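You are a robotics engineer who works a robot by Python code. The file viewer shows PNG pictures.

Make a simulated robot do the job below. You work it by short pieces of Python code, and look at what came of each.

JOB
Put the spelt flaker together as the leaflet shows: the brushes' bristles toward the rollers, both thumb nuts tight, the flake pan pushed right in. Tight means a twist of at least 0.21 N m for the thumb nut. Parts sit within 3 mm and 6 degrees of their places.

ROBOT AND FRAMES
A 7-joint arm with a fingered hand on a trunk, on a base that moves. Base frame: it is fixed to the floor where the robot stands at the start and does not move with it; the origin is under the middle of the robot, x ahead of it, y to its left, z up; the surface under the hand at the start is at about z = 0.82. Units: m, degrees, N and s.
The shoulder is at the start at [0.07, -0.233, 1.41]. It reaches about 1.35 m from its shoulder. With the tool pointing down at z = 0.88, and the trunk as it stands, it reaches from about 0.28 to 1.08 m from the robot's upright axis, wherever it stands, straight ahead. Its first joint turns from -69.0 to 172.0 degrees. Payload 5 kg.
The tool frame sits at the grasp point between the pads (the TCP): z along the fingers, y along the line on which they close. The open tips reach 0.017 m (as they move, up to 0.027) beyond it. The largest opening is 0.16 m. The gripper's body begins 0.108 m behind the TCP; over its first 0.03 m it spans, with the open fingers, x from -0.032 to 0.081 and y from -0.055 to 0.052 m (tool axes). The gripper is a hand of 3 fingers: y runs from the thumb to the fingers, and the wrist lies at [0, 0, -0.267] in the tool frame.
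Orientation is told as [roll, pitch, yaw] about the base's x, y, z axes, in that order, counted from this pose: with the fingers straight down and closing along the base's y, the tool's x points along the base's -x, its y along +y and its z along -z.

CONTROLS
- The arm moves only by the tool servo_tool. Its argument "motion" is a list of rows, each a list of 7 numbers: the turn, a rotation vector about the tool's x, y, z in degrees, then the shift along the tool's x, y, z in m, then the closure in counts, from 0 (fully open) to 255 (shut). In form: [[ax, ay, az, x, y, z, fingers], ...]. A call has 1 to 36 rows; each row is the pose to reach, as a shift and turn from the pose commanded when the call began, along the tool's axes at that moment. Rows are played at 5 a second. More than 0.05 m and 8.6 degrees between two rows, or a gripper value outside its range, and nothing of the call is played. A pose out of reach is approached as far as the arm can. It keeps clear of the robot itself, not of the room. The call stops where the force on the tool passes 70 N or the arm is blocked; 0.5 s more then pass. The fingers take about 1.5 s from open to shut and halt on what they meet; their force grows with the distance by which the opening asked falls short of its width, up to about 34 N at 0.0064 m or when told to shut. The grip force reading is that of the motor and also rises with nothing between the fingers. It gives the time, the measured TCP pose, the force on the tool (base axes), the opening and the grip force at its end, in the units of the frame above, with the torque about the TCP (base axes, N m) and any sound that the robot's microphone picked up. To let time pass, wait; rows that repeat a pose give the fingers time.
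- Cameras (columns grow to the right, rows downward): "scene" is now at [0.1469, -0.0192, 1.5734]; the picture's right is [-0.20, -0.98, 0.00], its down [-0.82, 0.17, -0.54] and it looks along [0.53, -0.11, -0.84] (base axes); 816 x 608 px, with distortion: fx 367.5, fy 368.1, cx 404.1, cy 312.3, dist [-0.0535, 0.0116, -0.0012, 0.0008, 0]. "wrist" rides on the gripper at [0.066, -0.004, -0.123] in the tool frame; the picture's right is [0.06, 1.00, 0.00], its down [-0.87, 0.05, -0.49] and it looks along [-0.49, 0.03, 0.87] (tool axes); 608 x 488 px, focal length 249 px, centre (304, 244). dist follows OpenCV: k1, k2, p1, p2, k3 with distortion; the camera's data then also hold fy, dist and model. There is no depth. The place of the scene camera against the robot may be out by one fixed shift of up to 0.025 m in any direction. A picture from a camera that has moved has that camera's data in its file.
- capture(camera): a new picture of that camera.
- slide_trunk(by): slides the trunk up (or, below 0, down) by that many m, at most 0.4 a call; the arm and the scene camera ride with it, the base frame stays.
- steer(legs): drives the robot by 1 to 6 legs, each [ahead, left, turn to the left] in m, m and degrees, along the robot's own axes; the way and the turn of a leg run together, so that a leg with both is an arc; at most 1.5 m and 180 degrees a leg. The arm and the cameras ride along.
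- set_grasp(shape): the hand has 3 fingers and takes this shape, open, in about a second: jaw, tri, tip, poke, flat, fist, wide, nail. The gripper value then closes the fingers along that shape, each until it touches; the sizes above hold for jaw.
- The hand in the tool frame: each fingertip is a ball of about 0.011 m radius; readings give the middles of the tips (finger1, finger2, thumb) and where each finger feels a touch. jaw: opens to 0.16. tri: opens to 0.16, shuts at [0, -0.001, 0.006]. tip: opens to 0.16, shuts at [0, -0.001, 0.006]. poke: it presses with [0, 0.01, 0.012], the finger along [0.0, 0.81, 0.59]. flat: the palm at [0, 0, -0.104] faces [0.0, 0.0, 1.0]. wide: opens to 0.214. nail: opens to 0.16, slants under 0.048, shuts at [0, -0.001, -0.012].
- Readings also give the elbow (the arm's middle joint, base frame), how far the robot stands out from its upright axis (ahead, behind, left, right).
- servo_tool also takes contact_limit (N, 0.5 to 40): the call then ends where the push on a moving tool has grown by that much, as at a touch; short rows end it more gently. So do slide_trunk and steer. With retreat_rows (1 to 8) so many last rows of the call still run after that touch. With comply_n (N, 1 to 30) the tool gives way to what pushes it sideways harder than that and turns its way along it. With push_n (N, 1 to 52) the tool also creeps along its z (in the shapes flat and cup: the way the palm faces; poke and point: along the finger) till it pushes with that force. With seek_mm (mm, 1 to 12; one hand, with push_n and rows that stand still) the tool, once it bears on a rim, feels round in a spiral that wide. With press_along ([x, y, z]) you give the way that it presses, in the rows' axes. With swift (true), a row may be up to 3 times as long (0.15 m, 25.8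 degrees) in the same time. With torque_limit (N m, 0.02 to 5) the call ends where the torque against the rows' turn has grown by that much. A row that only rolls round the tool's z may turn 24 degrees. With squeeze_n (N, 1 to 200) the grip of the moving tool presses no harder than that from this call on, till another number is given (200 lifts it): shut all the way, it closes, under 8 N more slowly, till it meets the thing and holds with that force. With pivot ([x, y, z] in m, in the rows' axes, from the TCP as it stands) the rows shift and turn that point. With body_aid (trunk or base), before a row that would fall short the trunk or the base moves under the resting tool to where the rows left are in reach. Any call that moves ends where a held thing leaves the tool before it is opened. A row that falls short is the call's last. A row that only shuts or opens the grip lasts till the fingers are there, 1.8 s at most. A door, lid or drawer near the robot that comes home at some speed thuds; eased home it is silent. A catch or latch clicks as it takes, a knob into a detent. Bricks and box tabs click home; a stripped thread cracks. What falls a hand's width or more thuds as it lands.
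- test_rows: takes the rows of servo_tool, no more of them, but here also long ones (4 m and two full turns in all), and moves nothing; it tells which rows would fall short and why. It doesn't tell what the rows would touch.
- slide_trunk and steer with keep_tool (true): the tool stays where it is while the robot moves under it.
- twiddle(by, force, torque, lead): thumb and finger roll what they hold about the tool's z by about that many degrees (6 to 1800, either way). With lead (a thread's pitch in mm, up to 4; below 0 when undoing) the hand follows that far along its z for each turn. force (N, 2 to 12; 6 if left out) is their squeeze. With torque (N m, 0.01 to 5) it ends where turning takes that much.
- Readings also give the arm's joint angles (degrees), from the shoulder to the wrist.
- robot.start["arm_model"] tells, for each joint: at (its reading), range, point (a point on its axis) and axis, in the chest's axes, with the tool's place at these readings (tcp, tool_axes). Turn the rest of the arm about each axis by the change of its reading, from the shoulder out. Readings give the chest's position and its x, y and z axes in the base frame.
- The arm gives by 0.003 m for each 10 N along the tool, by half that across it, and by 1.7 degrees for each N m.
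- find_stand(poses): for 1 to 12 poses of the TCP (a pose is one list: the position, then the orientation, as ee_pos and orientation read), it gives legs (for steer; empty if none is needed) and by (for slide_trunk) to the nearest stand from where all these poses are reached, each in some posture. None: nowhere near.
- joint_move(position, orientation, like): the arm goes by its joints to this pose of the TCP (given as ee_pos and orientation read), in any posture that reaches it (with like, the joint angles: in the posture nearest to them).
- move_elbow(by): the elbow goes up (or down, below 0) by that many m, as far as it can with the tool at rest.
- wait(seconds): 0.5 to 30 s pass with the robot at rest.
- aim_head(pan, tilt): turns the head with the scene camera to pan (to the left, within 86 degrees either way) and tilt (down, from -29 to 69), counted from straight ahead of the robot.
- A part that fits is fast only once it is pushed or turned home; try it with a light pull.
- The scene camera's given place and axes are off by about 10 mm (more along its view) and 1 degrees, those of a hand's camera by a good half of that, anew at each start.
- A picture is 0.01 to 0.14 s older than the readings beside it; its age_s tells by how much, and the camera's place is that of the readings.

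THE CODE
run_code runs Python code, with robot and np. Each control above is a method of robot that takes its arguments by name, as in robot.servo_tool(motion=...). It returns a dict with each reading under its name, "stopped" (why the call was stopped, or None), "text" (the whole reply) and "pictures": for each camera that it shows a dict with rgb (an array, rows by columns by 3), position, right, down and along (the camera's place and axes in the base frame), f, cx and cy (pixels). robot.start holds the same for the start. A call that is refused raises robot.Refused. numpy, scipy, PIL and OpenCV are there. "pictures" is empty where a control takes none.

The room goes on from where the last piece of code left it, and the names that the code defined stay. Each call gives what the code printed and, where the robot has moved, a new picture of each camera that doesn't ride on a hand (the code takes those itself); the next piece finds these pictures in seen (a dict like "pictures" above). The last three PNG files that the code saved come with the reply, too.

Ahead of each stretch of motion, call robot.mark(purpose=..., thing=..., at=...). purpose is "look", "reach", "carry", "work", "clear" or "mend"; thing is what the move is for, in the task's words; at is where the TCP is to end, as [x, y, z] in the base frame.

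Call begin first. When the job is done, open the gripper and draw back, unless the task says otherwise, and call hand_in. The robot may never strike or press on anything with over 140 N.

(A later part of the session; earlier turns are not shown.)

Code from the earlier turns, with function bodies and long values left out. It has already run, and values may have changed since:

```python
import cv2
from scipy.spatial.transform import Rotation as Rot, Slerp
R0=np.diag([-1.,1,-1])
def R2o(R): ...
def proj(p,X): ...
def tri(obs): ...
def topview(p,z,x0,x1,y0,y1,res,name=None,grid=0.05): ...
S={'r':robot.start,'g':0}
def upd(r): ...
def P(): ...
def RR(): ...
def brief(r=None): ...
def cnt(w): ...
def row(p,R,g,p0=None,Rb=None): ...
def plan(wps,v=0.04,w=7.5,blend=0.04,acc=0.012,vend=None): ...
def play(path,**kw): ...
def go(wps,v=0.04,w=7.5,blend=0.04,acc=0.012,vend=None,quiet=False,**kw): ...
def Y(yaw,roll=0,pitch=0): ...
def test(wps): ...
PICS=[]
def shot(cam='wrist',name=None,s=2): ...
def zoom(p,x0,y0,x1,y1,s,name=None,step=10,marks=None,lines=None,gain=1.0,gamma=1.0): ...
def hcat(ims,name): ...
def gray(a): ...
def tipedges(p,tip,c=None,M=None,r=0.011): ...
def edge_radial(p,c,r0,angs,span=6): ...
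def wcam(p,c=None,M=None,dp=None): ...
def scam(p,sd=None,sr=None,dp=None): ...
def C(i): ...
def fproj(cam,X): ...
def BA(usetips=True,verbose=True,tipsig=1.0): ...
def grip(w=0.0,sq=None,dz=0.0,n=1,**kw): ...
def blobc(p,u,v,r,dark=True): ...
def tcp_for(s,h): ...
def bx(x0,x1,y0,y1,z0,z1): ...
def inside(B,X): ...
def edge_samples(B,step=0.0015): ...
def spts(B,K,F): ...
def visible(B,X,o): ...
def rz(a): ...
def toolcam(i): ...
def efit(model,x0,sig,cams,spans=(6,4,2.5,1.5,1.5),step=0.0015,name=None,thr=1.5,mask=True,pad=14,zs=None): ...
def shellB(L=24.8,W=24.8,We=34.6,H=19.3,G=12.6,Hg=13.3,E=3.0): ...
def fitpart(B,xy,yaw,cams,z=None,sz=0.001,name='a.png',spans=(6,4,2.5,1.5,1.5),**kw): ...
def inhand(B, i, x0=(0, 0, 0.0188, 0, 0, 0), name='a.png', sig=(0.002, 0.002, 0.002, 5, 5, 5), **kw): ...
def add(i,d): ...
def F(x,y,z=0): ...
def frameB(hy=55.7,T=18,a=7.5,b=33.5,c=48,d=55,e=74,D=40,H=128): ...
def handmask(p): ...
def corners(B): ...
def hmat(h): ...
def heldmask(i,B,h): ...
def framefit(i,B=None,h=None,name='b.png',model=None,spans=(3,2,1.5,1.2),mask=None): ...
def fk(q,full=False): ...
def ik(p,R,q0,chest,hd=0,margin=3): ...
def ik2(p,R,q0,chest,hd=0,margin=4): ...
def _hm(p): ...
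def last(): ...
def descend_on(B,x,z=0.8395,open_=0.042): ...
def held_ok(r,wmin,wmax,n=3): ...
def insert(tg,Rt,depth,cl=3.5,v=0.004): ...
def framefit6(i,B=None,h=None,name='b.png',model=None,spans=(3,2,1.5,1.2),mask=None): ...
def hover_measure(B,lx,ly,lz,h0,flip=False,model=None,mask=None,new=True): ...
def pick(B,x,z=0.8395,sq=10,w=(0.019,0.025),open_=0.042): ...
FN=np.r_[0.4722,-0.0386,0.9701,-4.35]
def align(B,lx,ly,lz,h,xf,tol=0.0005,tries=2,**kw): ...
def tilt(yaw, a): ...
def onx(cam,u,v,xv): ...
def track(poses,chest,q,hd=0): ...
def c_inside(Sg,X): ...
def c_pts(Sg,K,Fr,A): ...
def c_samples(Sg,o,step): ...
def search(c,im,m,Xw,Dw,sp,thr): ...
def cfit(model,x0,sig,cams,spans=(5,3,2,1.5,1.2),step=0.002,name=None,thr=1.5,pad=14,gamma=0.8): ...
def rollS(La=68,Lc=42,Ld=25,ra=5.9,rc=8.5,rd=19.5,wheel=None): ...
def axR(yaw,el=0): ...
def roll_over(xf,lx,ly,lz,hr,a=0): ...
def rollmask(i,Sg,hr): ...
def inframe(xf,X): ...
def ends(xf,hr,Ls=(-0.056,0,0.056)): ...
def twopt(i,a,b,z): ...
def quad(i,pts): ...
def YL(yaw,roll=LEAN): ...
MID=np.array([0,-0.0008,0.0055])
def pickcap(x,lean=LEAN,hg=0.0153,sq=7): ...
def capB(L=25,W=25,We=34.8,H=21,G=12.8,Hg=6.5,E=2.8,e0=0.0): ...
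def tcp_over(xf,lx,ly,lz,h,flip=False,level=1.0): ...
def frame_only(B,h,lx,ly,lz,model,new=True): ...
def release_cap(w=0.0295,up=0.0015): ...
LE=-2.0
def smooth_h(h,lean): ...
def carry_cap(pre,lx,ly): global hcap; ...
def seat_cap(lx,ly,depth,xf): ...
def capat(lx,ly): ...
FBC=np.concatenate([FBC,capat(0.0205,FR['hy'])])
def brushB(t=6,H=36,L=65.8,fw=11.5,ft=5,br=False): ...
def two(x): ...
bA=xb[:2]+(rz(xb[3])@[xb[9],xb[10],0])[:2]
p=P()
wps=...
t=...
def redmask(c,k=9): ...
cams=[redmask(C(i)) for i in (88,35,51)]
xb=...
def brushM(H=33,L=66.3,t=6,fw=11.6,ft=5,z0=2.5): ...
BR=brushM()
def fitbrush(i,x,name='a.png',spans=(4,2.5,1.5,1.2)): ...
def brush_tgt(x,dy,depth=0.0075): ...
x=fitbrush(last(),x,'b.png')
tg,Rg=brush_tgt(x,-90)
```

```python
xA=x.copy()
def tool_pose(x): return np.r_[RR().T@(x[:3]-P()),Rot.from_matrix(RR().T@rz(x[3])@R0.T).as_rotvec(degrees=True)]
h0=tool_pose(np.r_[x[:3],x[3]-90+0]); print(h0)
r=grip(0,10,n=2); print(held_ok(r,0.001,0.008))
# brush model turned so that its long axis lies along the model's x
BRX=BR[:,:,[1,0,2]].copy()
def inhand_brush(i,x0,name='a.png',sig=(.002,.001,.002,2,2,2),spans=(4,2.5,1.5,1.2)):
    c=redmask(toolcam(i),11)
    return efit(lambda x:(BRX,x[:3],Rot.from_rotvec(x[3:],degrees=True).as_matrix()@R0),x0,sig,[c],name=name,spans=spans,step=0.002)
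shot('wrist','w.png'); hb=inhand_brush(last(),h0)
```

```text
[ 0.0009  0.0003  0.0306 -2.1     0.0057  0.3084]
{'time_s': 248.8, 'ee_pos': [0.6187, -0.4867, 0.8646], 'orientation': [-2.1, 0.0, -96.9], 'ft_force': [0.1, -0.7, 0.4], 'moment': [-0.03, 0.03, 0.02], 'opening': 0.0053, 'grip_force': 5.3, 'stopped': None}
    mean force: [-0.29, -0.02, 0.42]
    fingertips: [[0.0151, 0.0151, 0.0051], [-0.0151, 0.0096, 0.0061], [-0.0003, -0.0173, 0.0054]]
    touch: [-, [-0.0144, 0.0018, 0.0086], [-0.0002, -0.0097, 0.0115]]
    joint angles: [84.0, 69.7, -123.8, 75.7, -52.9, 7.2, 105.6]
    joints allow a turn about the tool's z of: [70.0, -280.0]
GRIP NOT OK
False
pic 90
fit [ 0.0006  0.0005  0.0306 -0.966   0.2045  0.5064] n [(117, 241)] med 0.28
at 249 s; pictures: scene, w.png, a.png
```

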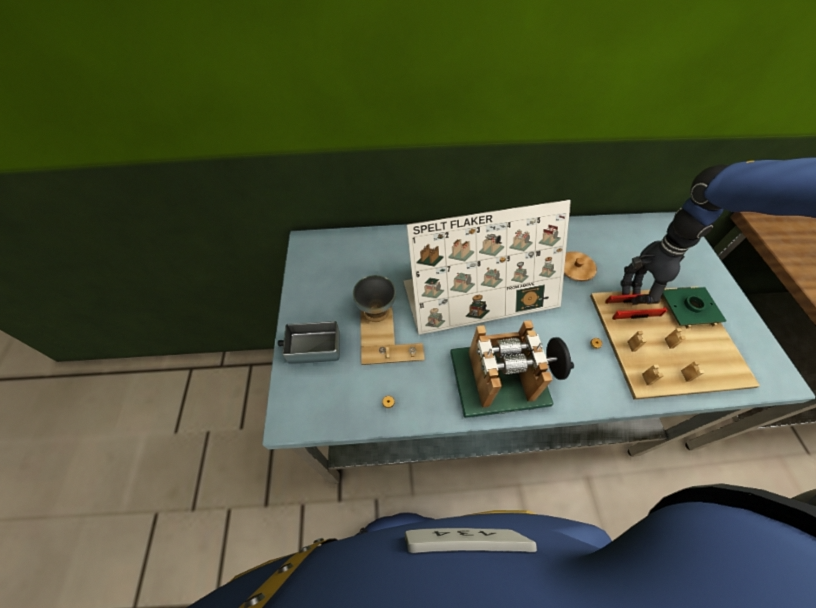

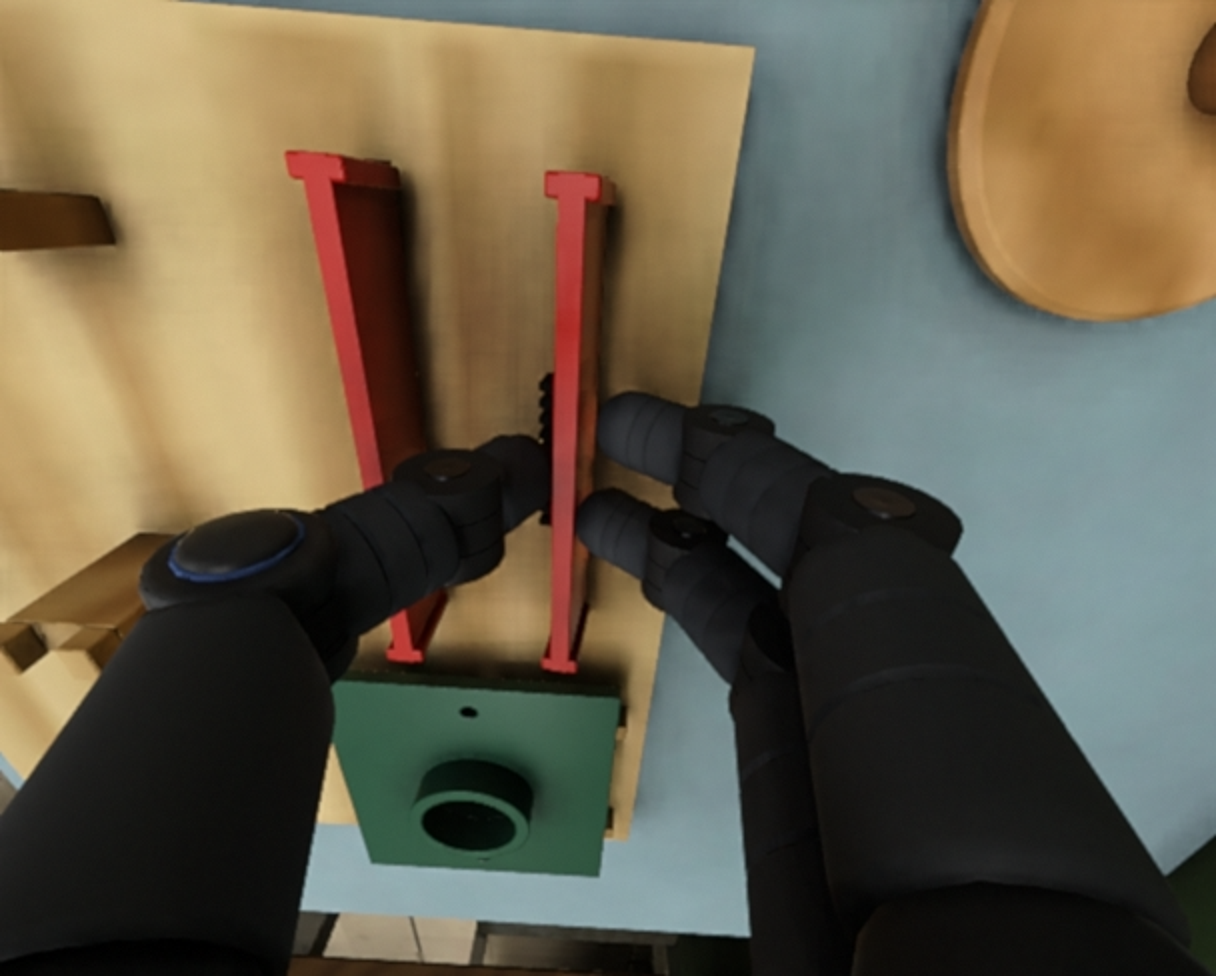

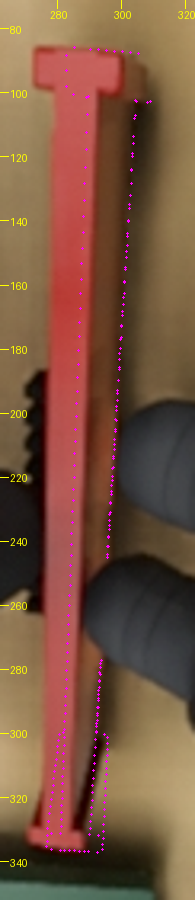

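```python
hb=inhand_brush(90,[0.0006,0.001,0.0306,-8,0,0],sig=(.002,.002,.002,5,2,2),spans=(5,3,2,1.2),name='b.png')
a=zoom(PICS[88],270,165,305,245,11,gamma=0.6,step=5); b=zoom(PICS[89],265,180,305,270,10,gamma=0.6,step=5); c=zoom(PICS[90],255,180,310,270,10,gamma=0.6,step=5); hcat([a,b,c],'a.png')
c88,c89=C(88),C(89)
print(tri([(c88,277,237.5),(c89,273.5,262.5)]), tri([(c88,286.5,298.7),(c89,284.5,337)]))
for i in (35,43,36,44):
    c=C(i); pts=np.array([[0.618,-0.486,0]])+np.array([[-0.010,s*0.023,z] for s in(-1,1) for z in (0.832,0.837,0.842,0.847,0.852,0.857)])@rz(-7.2).T
    print(i,proj(c,pts).round(1).tolist())
```

```text
fit [ 0.      0.0004  0.0325 -8.7978 -1.5581  0.108 ] n [(243, 288)] med 0.28
(array([ 0.6046, -0.5108,  0.846 ]), [array([-0.5, -0.1]), array([0.6, 0.1])]) (array([ 0.6098, -0.5536,  0.8697]), [array([-0.4, -0. ]), array([0.5, 0. ])])
35 [[152.0, 142.0], [149.1, 142.7], [146.2, 143.5], [143.1, 144.3], [139.9, 145.2], [136.5, 146.0], [162.9, 190.4], [160.5, 191.9], [158.0, 193.5], [155.4, 195.1], [152.7, 196.8], [150.0, 198.6]]
43 [[221.3, 134.9], [218.1, 135.0], [214.9, 135.1], [211.6, 135.1], [208.2, 135.2], [204.8, 135.2], [224.0, 166.7], [221.0, 167.0], [217.9, 167.3], [214.9, 167.6], [211.7, 167.9], [208.6, 168.2]]
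36 [[98.4, 162.7], [93.1, 164.2], [87.5, 165.8], [81.6, 167.5], [75.3, 169.2], [68.7, 171.1], [118.6, 224.2], [114.4, 227.0], [110.0, 229.9], [105.4, 232.9], [100.5, 236.1], [95.4, 239.5]]
44 [[207.3, 143.6], [203.3, 143.8], [199.3, 144.0], [195.1, 144.2], [190.9, 144.4], [186.6, 144.6], [211.7, 180.6], [208.1, 181.1], [204.4, 181.6], [200.6, 182.2], [196.7, 182.7], [192.8, 183.3]]
at 249 s; pictures: b.png, a.png
```

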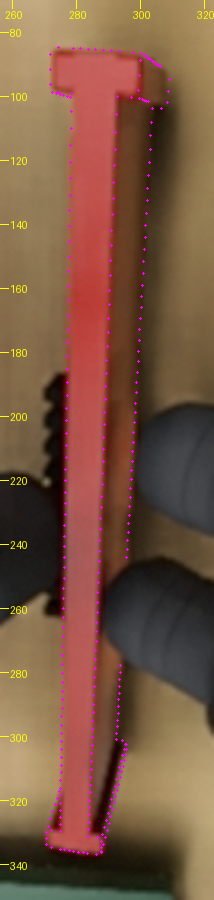

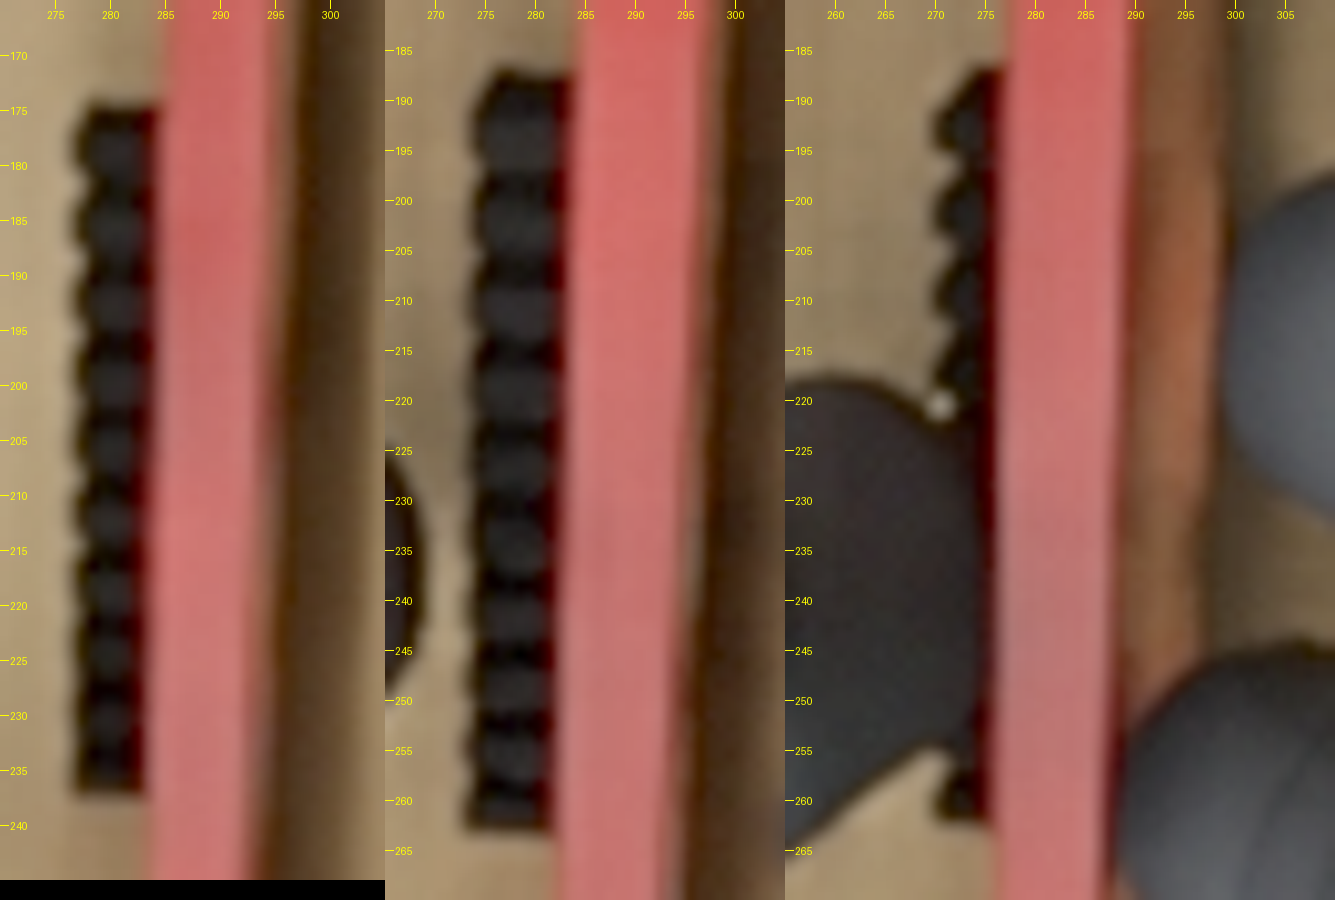

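```python
robot.mark(purpose="mend",thing="brush",at=[0.6187,-0.4867,0.8686])
pp=P(); g=cnt(0.015)
r=upd(robot.servo_tool(motion=[row(pp+[0,0,0.001],RR(),g),row(pp+[0,0,0.003],RR(),g),row(pp+[0,0,0.004],RR(),g),row(pp+[0,0,0.004],RR(),g)])); S['g']=g; brief()
BR=brushM(H=34); BRX=BR[:,:,[1,0,2]].copy()
shot('wrist'); hb=inhand_brush(last(),[0.0006,0.0003,0.0356,-2.1,0,0.3],sig=(.002,.002,.002,5,2,2),spans=(6,4,2,1.2),name='b.png')
```

```text
{'time_s': 249.8, 'ee_pos': [0.6174, -0.4867, 0.868], 'orientation': [-2.1, 0.0, -96.9], 'ft_force': [0.1, 0.6, 0.8], 'moment': [0.01, -0.03, -0.01], 'opening': 0.0146, 'grip_force': 0.0, 'stopped': None}
    fingertips: [[0.0145, 0.0175, 0.0064], [-0.0158, 0.0189, 0.0057], [0.0002, -0.0189, 0.0047]]
    joint angles: [84.3, 69.9, -123.7, 76.0, -53.3, 7.0, 105.6]
    joints allow a turn about the tool's z of: [70.0, -280.0]
pic 91
fit [ 0.0019  0.001   0.0315 -1.5691  3.0505  0.2994] n [(212, 274)] med 0.3
at 250 s; pictures: scene, b.png
```

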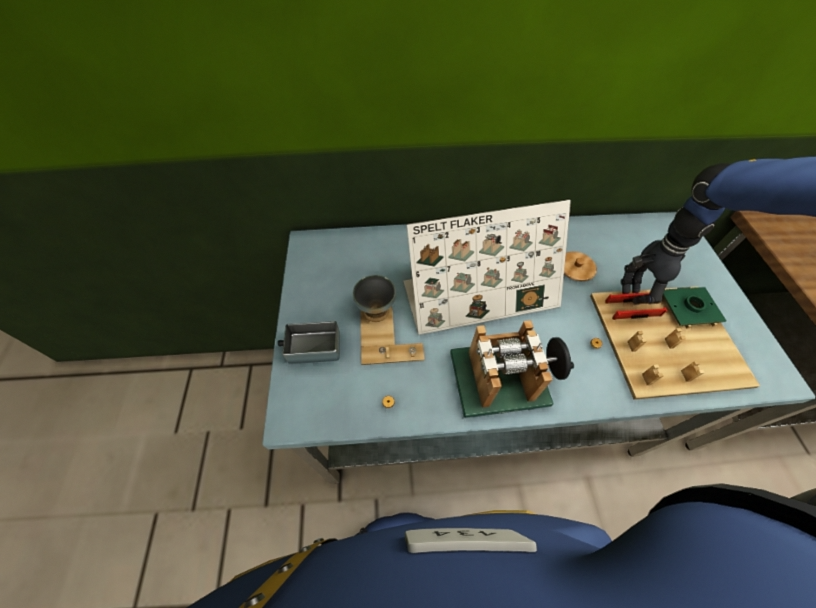

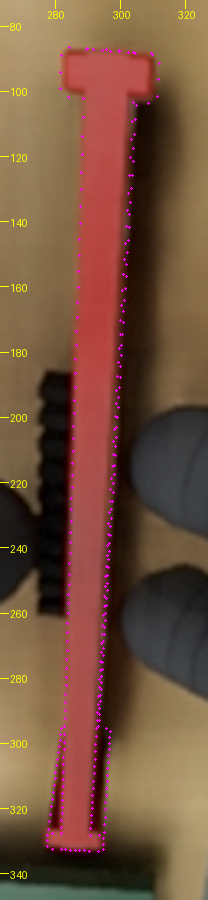

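```python
robot.mark(purpose="reach",thing="brush",at=[0.6174,-0.4867,0.868])
x=fitbrush(91,xA,'a.png'); h0=tool_pose(np.r_[x[:3],x[3]-90]); print(h0)
r=grip(0,10,n=2); print(held_ok(r,0.001,0.008))
shot('wrist','w.png'); hb=inhand_brush(last(),h0,sig=(.002,.002,.002,5,0.3,2),spans=(6,4,2,1.2),name='b.png')
```

```text
fit [ 0.6171 -0.4862  0.8329 -7.1911] n [(221, 292)] med 0.34
[ 0.0005  0.0009  0.0351 -2.1     0.0053  0.2911]
{'time_s': 251.7, 'ee_pos': [0.6171, -0.4875, 0.8691], 'orientation': [-2.1, 0.0, -96.9], 'ft_force': [0.3, 0.3, 0.4], 'moment': [0.02, 0.0, -0.01], 'opening': 0.0031, 'grip_force': 10.5, 'stopped': None}
    mean force: [0.24, -0.04, 0.26]
    fingertips: [[0.0155, 0.0123, 0.0062], [-0.0147, 0.0113, 0.0059], [-0.0002, -0.0123, 0.0048]]
    touch: [[0.0152, 0.0038, 0.006], [-0.0161, 0.0027, 0.0063], [-0.0003, -0.0024, 0.0044]]
    joint angles: [84.4, 70.0, -123.7, 76.0, -53.3, 7.1, 105.5]
    joints allow a turn about the tool's z of: [70.0, -280.0]
True
pic 92
fit [ 0.0004 -0.      0.0348 -0.6079  0.1419  0.1681] n [(222, 243)] med 0.22
at 252 s; pictures: scene, a.png, w.png, b.png
```

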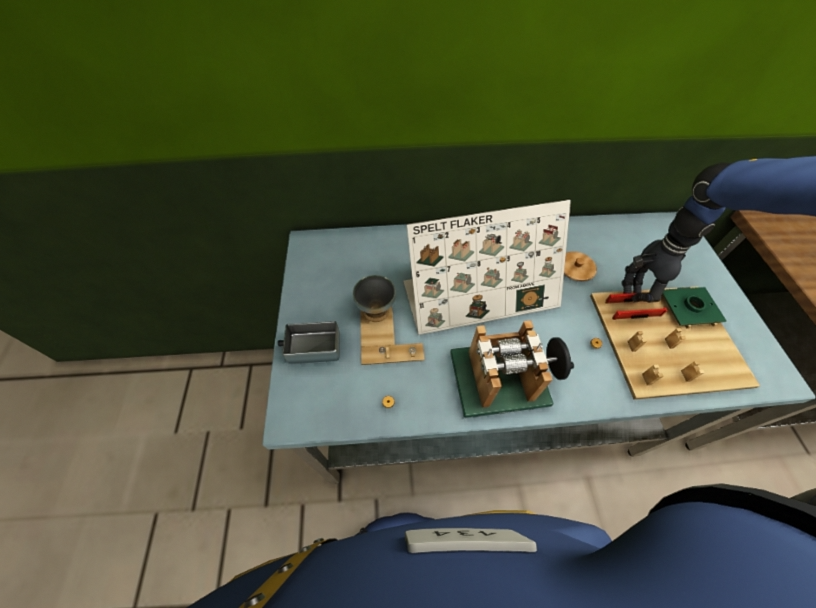

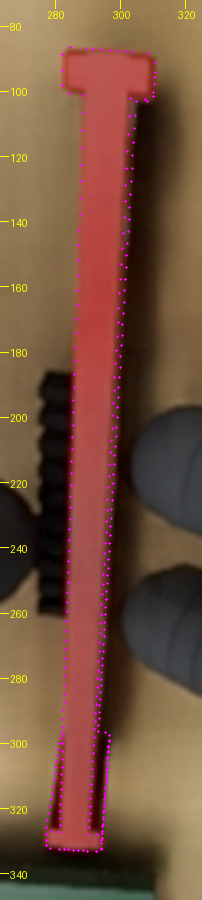

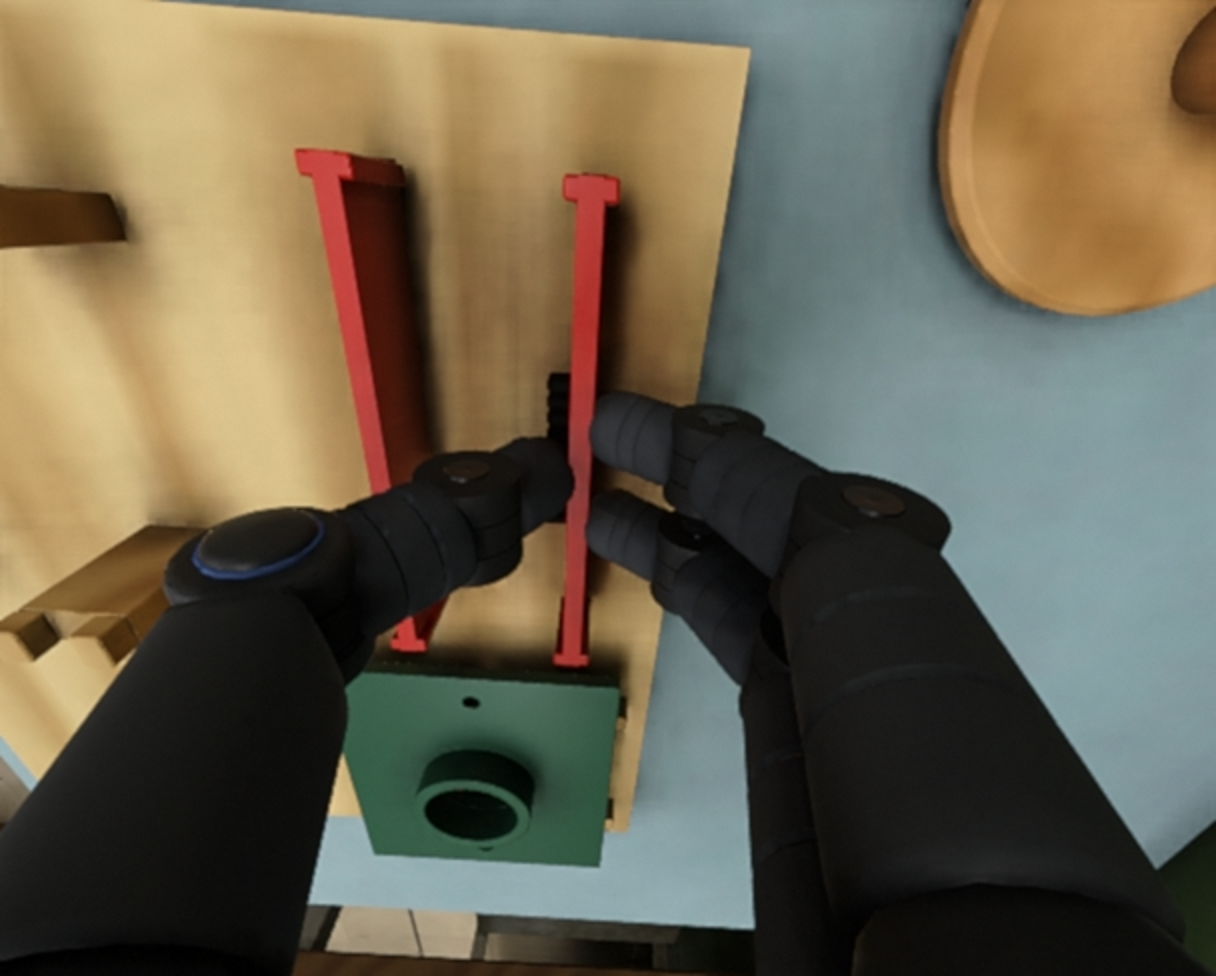

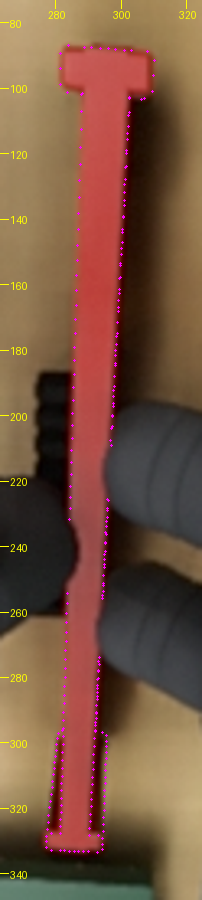

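```python
def brush_over(xf,lx,lz,h,dyaw=90):
    Rf=rz(xf[3]) if len(xf)==4 else Rot.from_rotvec([xf[4],xf[5],0],degrees=True).as_matrix()@rz(xf[3])
    Rt=Y(xf[3]+dyaw)@Rot.from_rotvec(h[3:],degrees=True).as_matrix().T
    return xf[:3]+Rf@np.array([lx,0,lz])-Rt@h[:3],Rt
hb[4]=0; hb[3]=-1.0
tg,Rt=brush_over(FN,-0.05175,0.007,hb); print(tg,R2o(Rt))
p=P()
robot.mark(purpose="carry",thing="brush",at=[float(tg[0]),float(tg[1]),0.981])
wps=[([p[0],p[1],0.935],None,None),([0.59,-0.42,1.02],YL(-60,LE),None),([0.52,-0.25,1.07],YL(15,LE),None),([tg[0],tg[1],1.065],Rt,None),(tg,Rt,None)]
go(wps,v=0.035,w=7.5,acc=0.006,vend=0.004,blend=0.04)
shot('wrist','w.png'); h2=inhand_brush(last(),hb,sig=(.002,.002,.002,5,1,2),spans=(4,2,1.2),name='b.png')
```

```text
[ 0.42   -0.0343  1.0119] [-1.      0.0015 85.818 ]
{'time_s': 259.2, 'ee_pos': [0.4206, -0.0338, 1.0116], 'orientation': [-1.1, 0.2, 85.8], 'ft_force': [-0.1, -0.3, 7.0], 'moment': [-0.03, 0.02, -0.03], 'opening': 0.0034, 'grip_force': 9.9, 'stopped': None}
    fingertips: [[0.0155, 0.0123, 0.0062], [-0.015, 0.0119, 0.006], [-0.0004, -0.012, 0.0038]]
    touch: [[0.0149, 0.0034, 0.0049], [-0.0152, 0.0031, 0.0052], [0.0002, -0.0028, 0.0054]]
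    joint angles: [96.6, 61.9, -127.1, 140.9, -66.7, -22.9, -12.4]
    joints allow a turn about the tool's z of: [180.0, -150.0]
pic 93
fit [ 0.0007 -0.0011  0.037   1.0528  0.3831  0.2441] n [(141, 177)] med 0.24
at 259 s; pictures: scene, w.png, b.png
```

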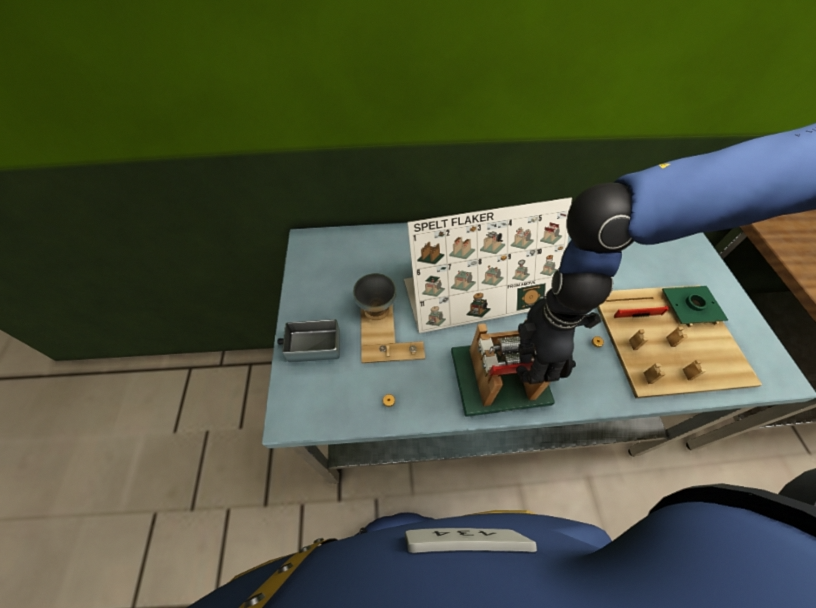

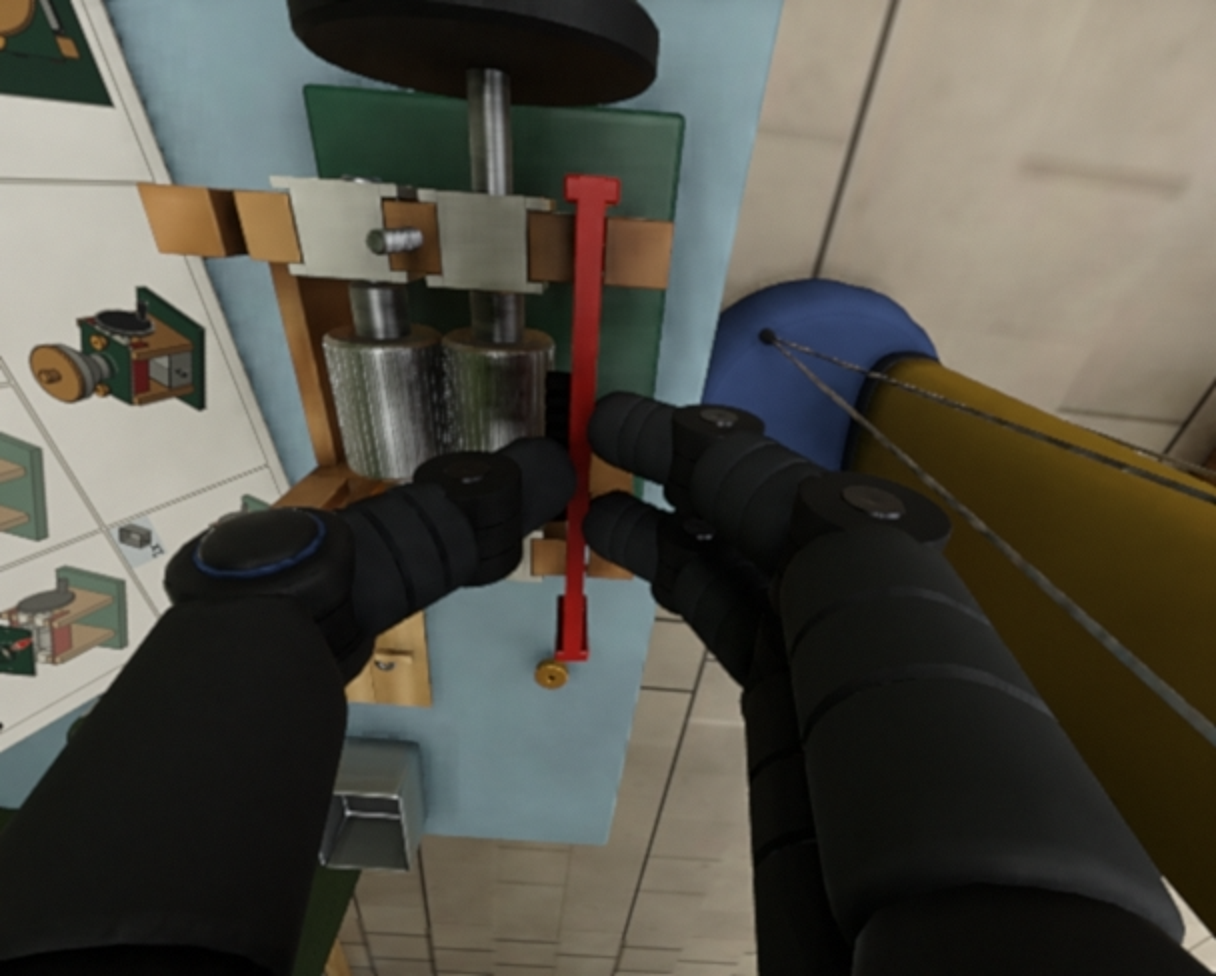

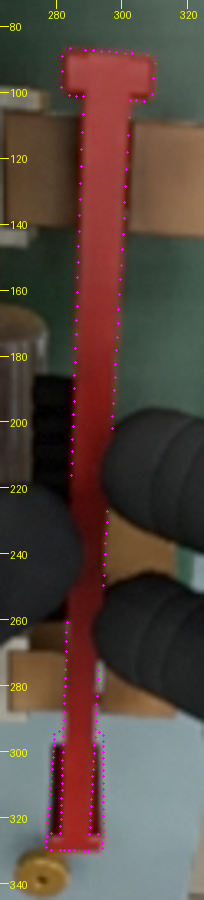

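```python
for k in range(3):
    r=robot.capture(camera='wrist'); print(r['text'][:400])
a=zoom(PICS[92],265,78,320,345,3.6,gamma=0.7); b=zoom(PICS[93],265,78,320,345,3.6,gamma=0.7)
c=zoom(PICS[92],265,290,305,340,12,gamma=0.7,step=5); d=zoom(PICS[93],265,290,305,340,12,gamma=0.7,step=5)
hcat([a,b,c,d],'a.png')
a=zoom(PICS[92],272,80,320,112,14,gamma=0.7,step=5); b=zoom(PICS[93],272,80,320,112,14,gamma=0.7,step=5); hcat([a,b],'b.png')
p=shot('scene'); uv=proj(C(last()),P())[0].astype(int); zoom(p,uv[0]-65,uv[1]-50,uv[0]+65,uv[1]+55,8,'c.png',gamma=0.7)
```

```text
taken
taken
taken
pic 94
at 259 s; pictures: a.png, b.png, c.png
```

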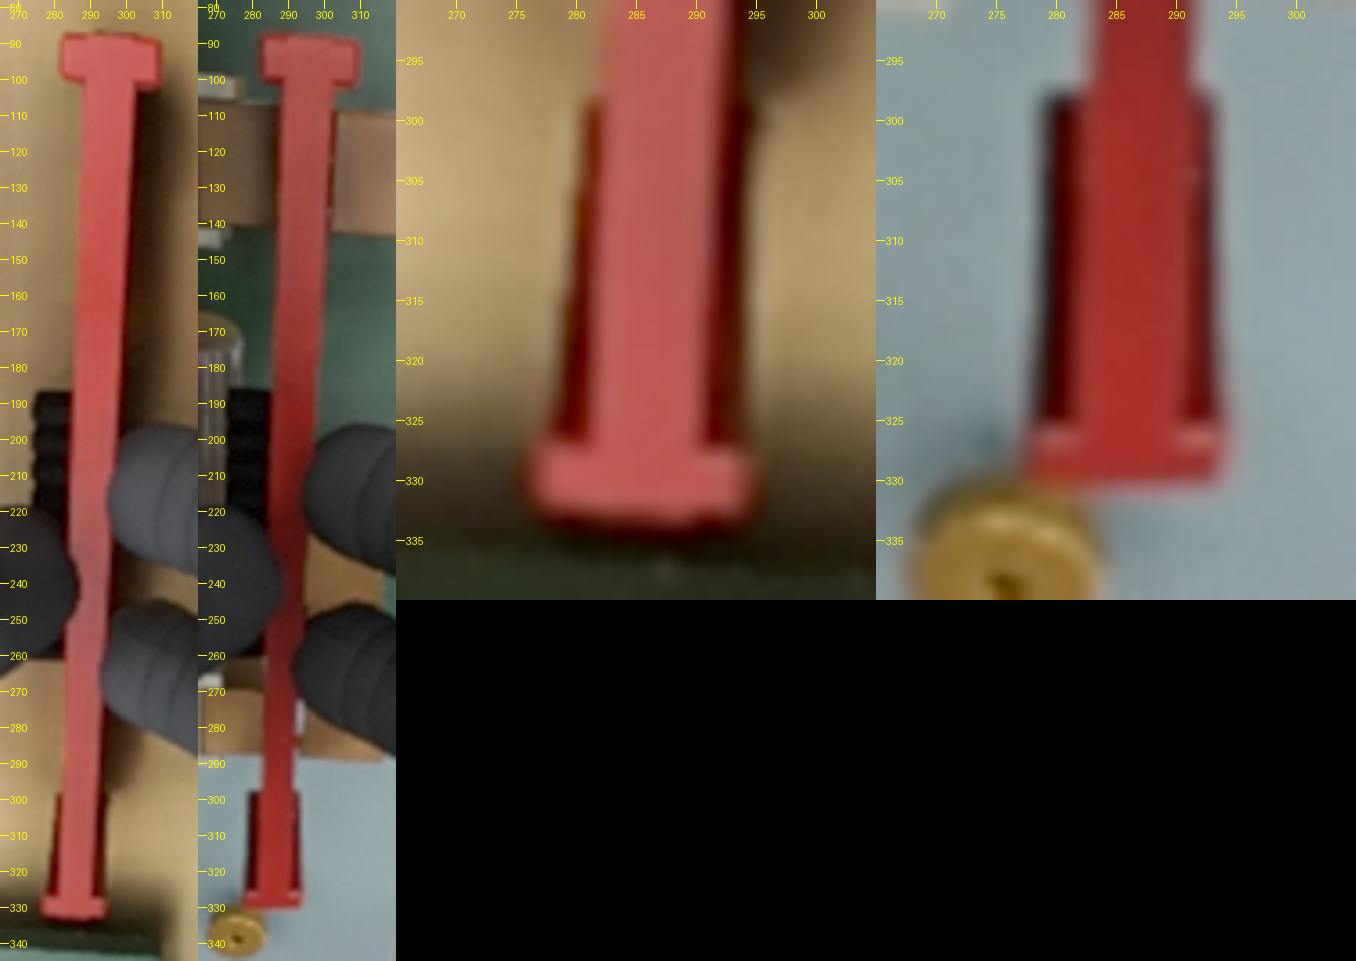

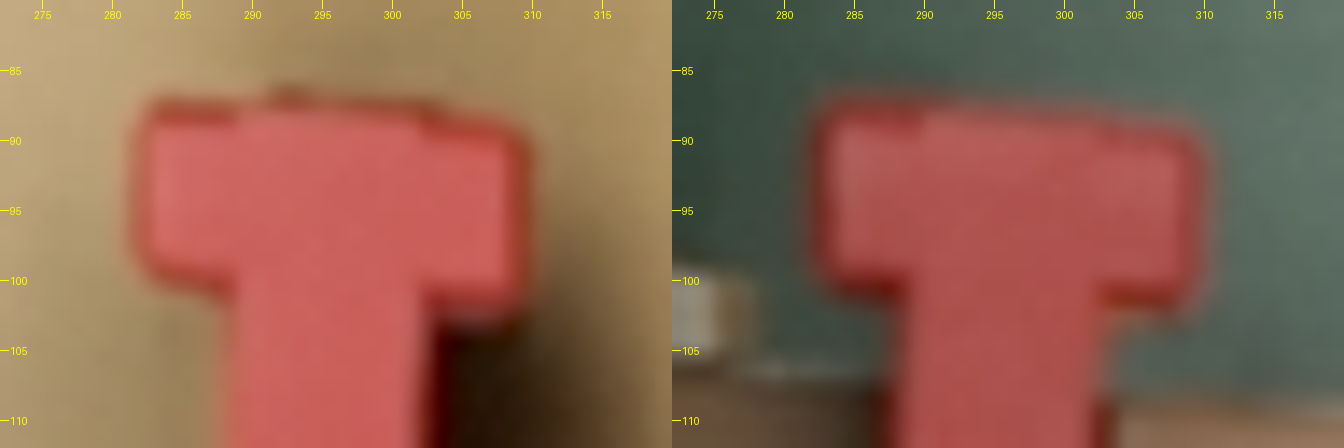

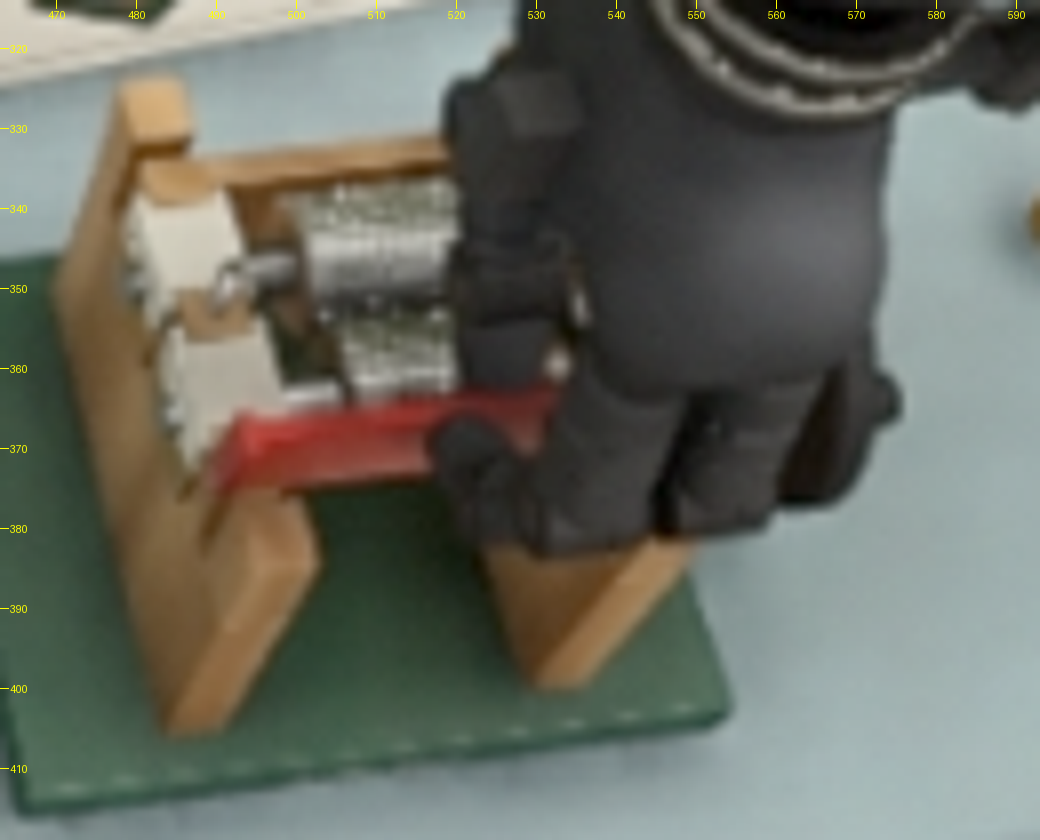

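```python
r=upd(robot.wait(seconds=0.5)); brief(r)
shot('wrist')
def brush_meas(lx,lz,h,fit=True):
    i=last()
    if fit: h=inhand_brush(i,h,sig=(.001,.001,.0007,3,0.5,1),spans=(3,2,1.2),name='b.png')
    a=PICS[i]['rgb'].astype(int); red=(a[...,0]>1.9*a[...,1]+10)&(a[...,0]>1.9*a[...,2])&(abs(a[...,1]-a[...,2])<22)
    m=heldmask(i,BRX,h)
    xf=framefit6(i,model=FBC,mask=m,name='a.png')
    Rh=RR()@Rot.from_rotvec(h[3:],degrees=True).as_matrix()@R0; o=P()+RR()@h[:3]
    for s in (-1,1): print('end',inframe(xf,o+Rh@[s*0.0559,0,0]))
    tg,Rt=brush_over(xf,lx,lz,h); print('offset',(tg-P())*1000,R2o(Rt),S['r']['orientation'])
    return xf,h,tg,Rt
h1=hb.copy(); h1[2]=0.0356; h1[3]=1
xf,h2,tg,Rt=brush_meas(-0.05175,0.003,h1)
```

```text
{'time_s': 259.7, 'ee_pos': [0.4208, -0.0338, 1.0115], 'orientation': [-1.1, 0.2, 85.9], 'ft_force': [-1.5, 0.5, 7.9], 'moment': [-0.03, 0.01, -0.01], 'opening': 0.0037, 'grip_force': 10.0, 'stopped': None}
    mean force: [-0.49, -0.23, 7.78]
    fingertips: [[0.0155, 0.0123, 0.0062], [-0.015, 0.0119, 0.006], [-0.0004, -0.012, 0.0038]]
    touch: [[0.0151, 0.0041, 0.0054], [-0.0146, 0.0032, 0.0052], [0.0004, -0.0021, 0.0042]]
    joint angles: [96.6, 61.8, -127.1, 140.9, -66.7, -22.9, -12.4]
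pic 95
fit [ 0.0006 -0.0004  0.0371  0.029   0.1801  0.2737] n [(140, 175)] med 0.26
fit [ 0.4736 -0.0369  0.9695 -4.2008  0.1748  0.6815] n [(341, 461)] med 0.3
end [-52.0066 -57.3717   4.7695]
end [-51.6522  54.4235   3.7998]
offset [ 0.881   1.1696 -1.263 ] [ 0.0286 -0.1801 86.0728] [-1.1, 0.2, 85.9]
at 260 s; pictures: scene, b.png, a.png
```

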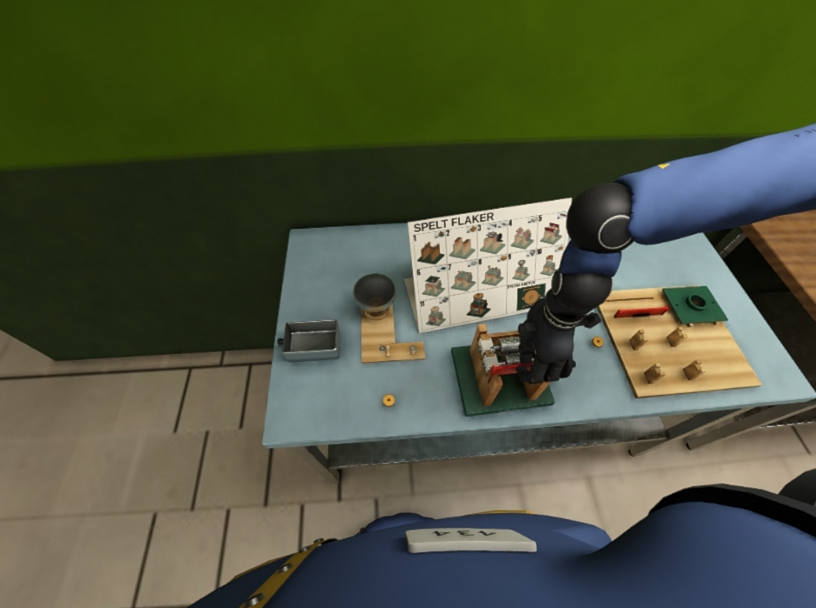

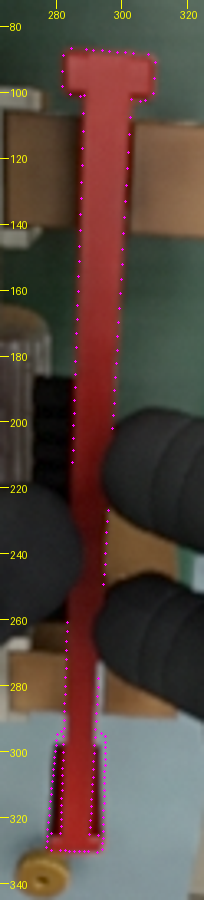

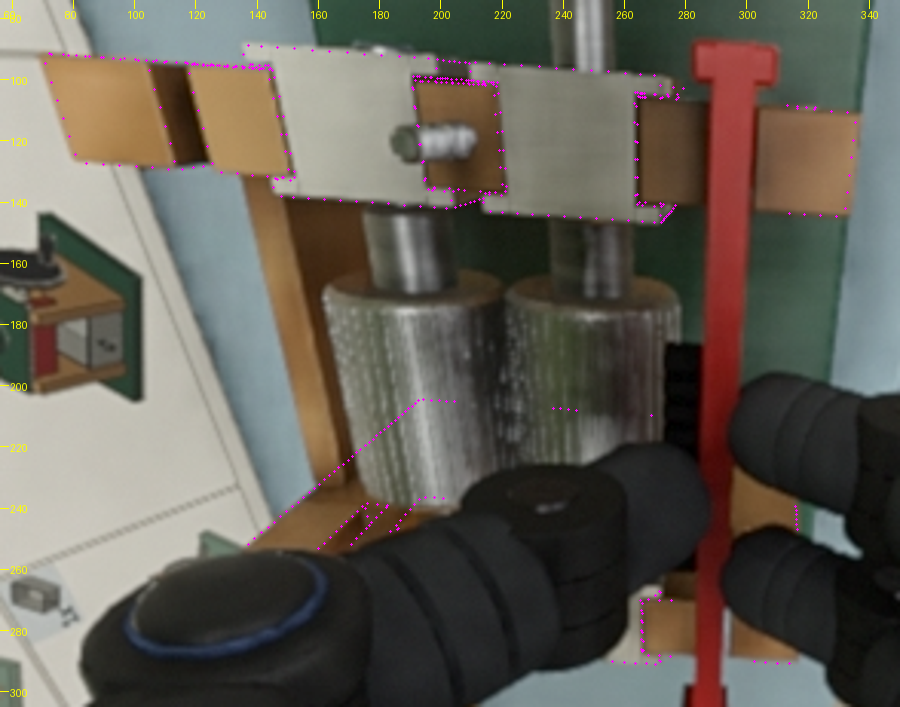

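```python
robot.mark(purpose="mend",thing="brush",at=[0.4205,-0.033,1.0155])
pp=P()
go([(pp+[0,0.0008,0.004],RR(),None)],v=0.002,acc=0.002)
def brushM2(H=39.5,L=66.3,t=6,fw=11.6,ft=5,z0=8):
    return np.array([bx(-t/2,t/2,-L-ft,L+ft,0,H),bx(-fw/2,fw/2,L,L+ft,z0,H),bx(-fw/2,fw/2,-L-ft,-L,z0,H)])
BR2=brushM2(); BRX=BR2[:,:,[1,0,2]].copy()
shot('wrist'); h1=np.array([0.0006,-0.0011,0.0412,1.2,0,0.25])
xf,h2,tg,Rt=brush_meas(-0.05175,0.002,h1)
a=zoom(PICS[-1],255,255,325,340,10,gamma=0.7,step=5); b=zoom(PICS[-1],262,80,332,165,10,gamma=0.7,step=5); hcat([a,b],'c.png')
```

```text
{'time_s': 260.9, 'ee_pos': [0.421, -0.0321, 1.0128], 'orientation': [-1.1, 0.2, 85.8], 'ft_force': [0.3, -0.2, 0.0], 'moment': [-0.02, 0.0, -0.01], 'opening': 0.0035, 'grip_force': 10.5, 'stopped': None}
    fingertips: [[0.0155, 0.0123, 0.0062], [-0.015, 0.0119, 0.006], [-0.0002, -0.0119, 0.0053]]
    touch: [[0.0148, 0.0027, 0.0058], [-0.0158, 0.0027, 0.0044], [-0.0002, -0.0023, 0.0046]]
    joint angles: [96.6, 61.8, -126.9, 141.1, -66.9, -22.9, -12.1]
    joints allow a turn about the tool's z of: [180.0, -160.0]
pic 96
fit [ 0.0006 -0.0023  0.0427  2.4496  0.2088  0.0359] n [(136, 175)] med 0.21
fit [ 0.474  -0.0366  0.9701 -4.2864  0.1181  1.0783] n [(298, 404)] med 0.27
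end [-50.0287 -56.1069  -0.4449]
end [-50.095   55.6897  -1.3131]
offset [ 1.0058 -0.1699  3.0253] [ 2.4495 -0.2095 85.745 ] [-1.1, 0.2, 85.8]
at 261 s; pictures: scene, b.png, a.png, c.png
```

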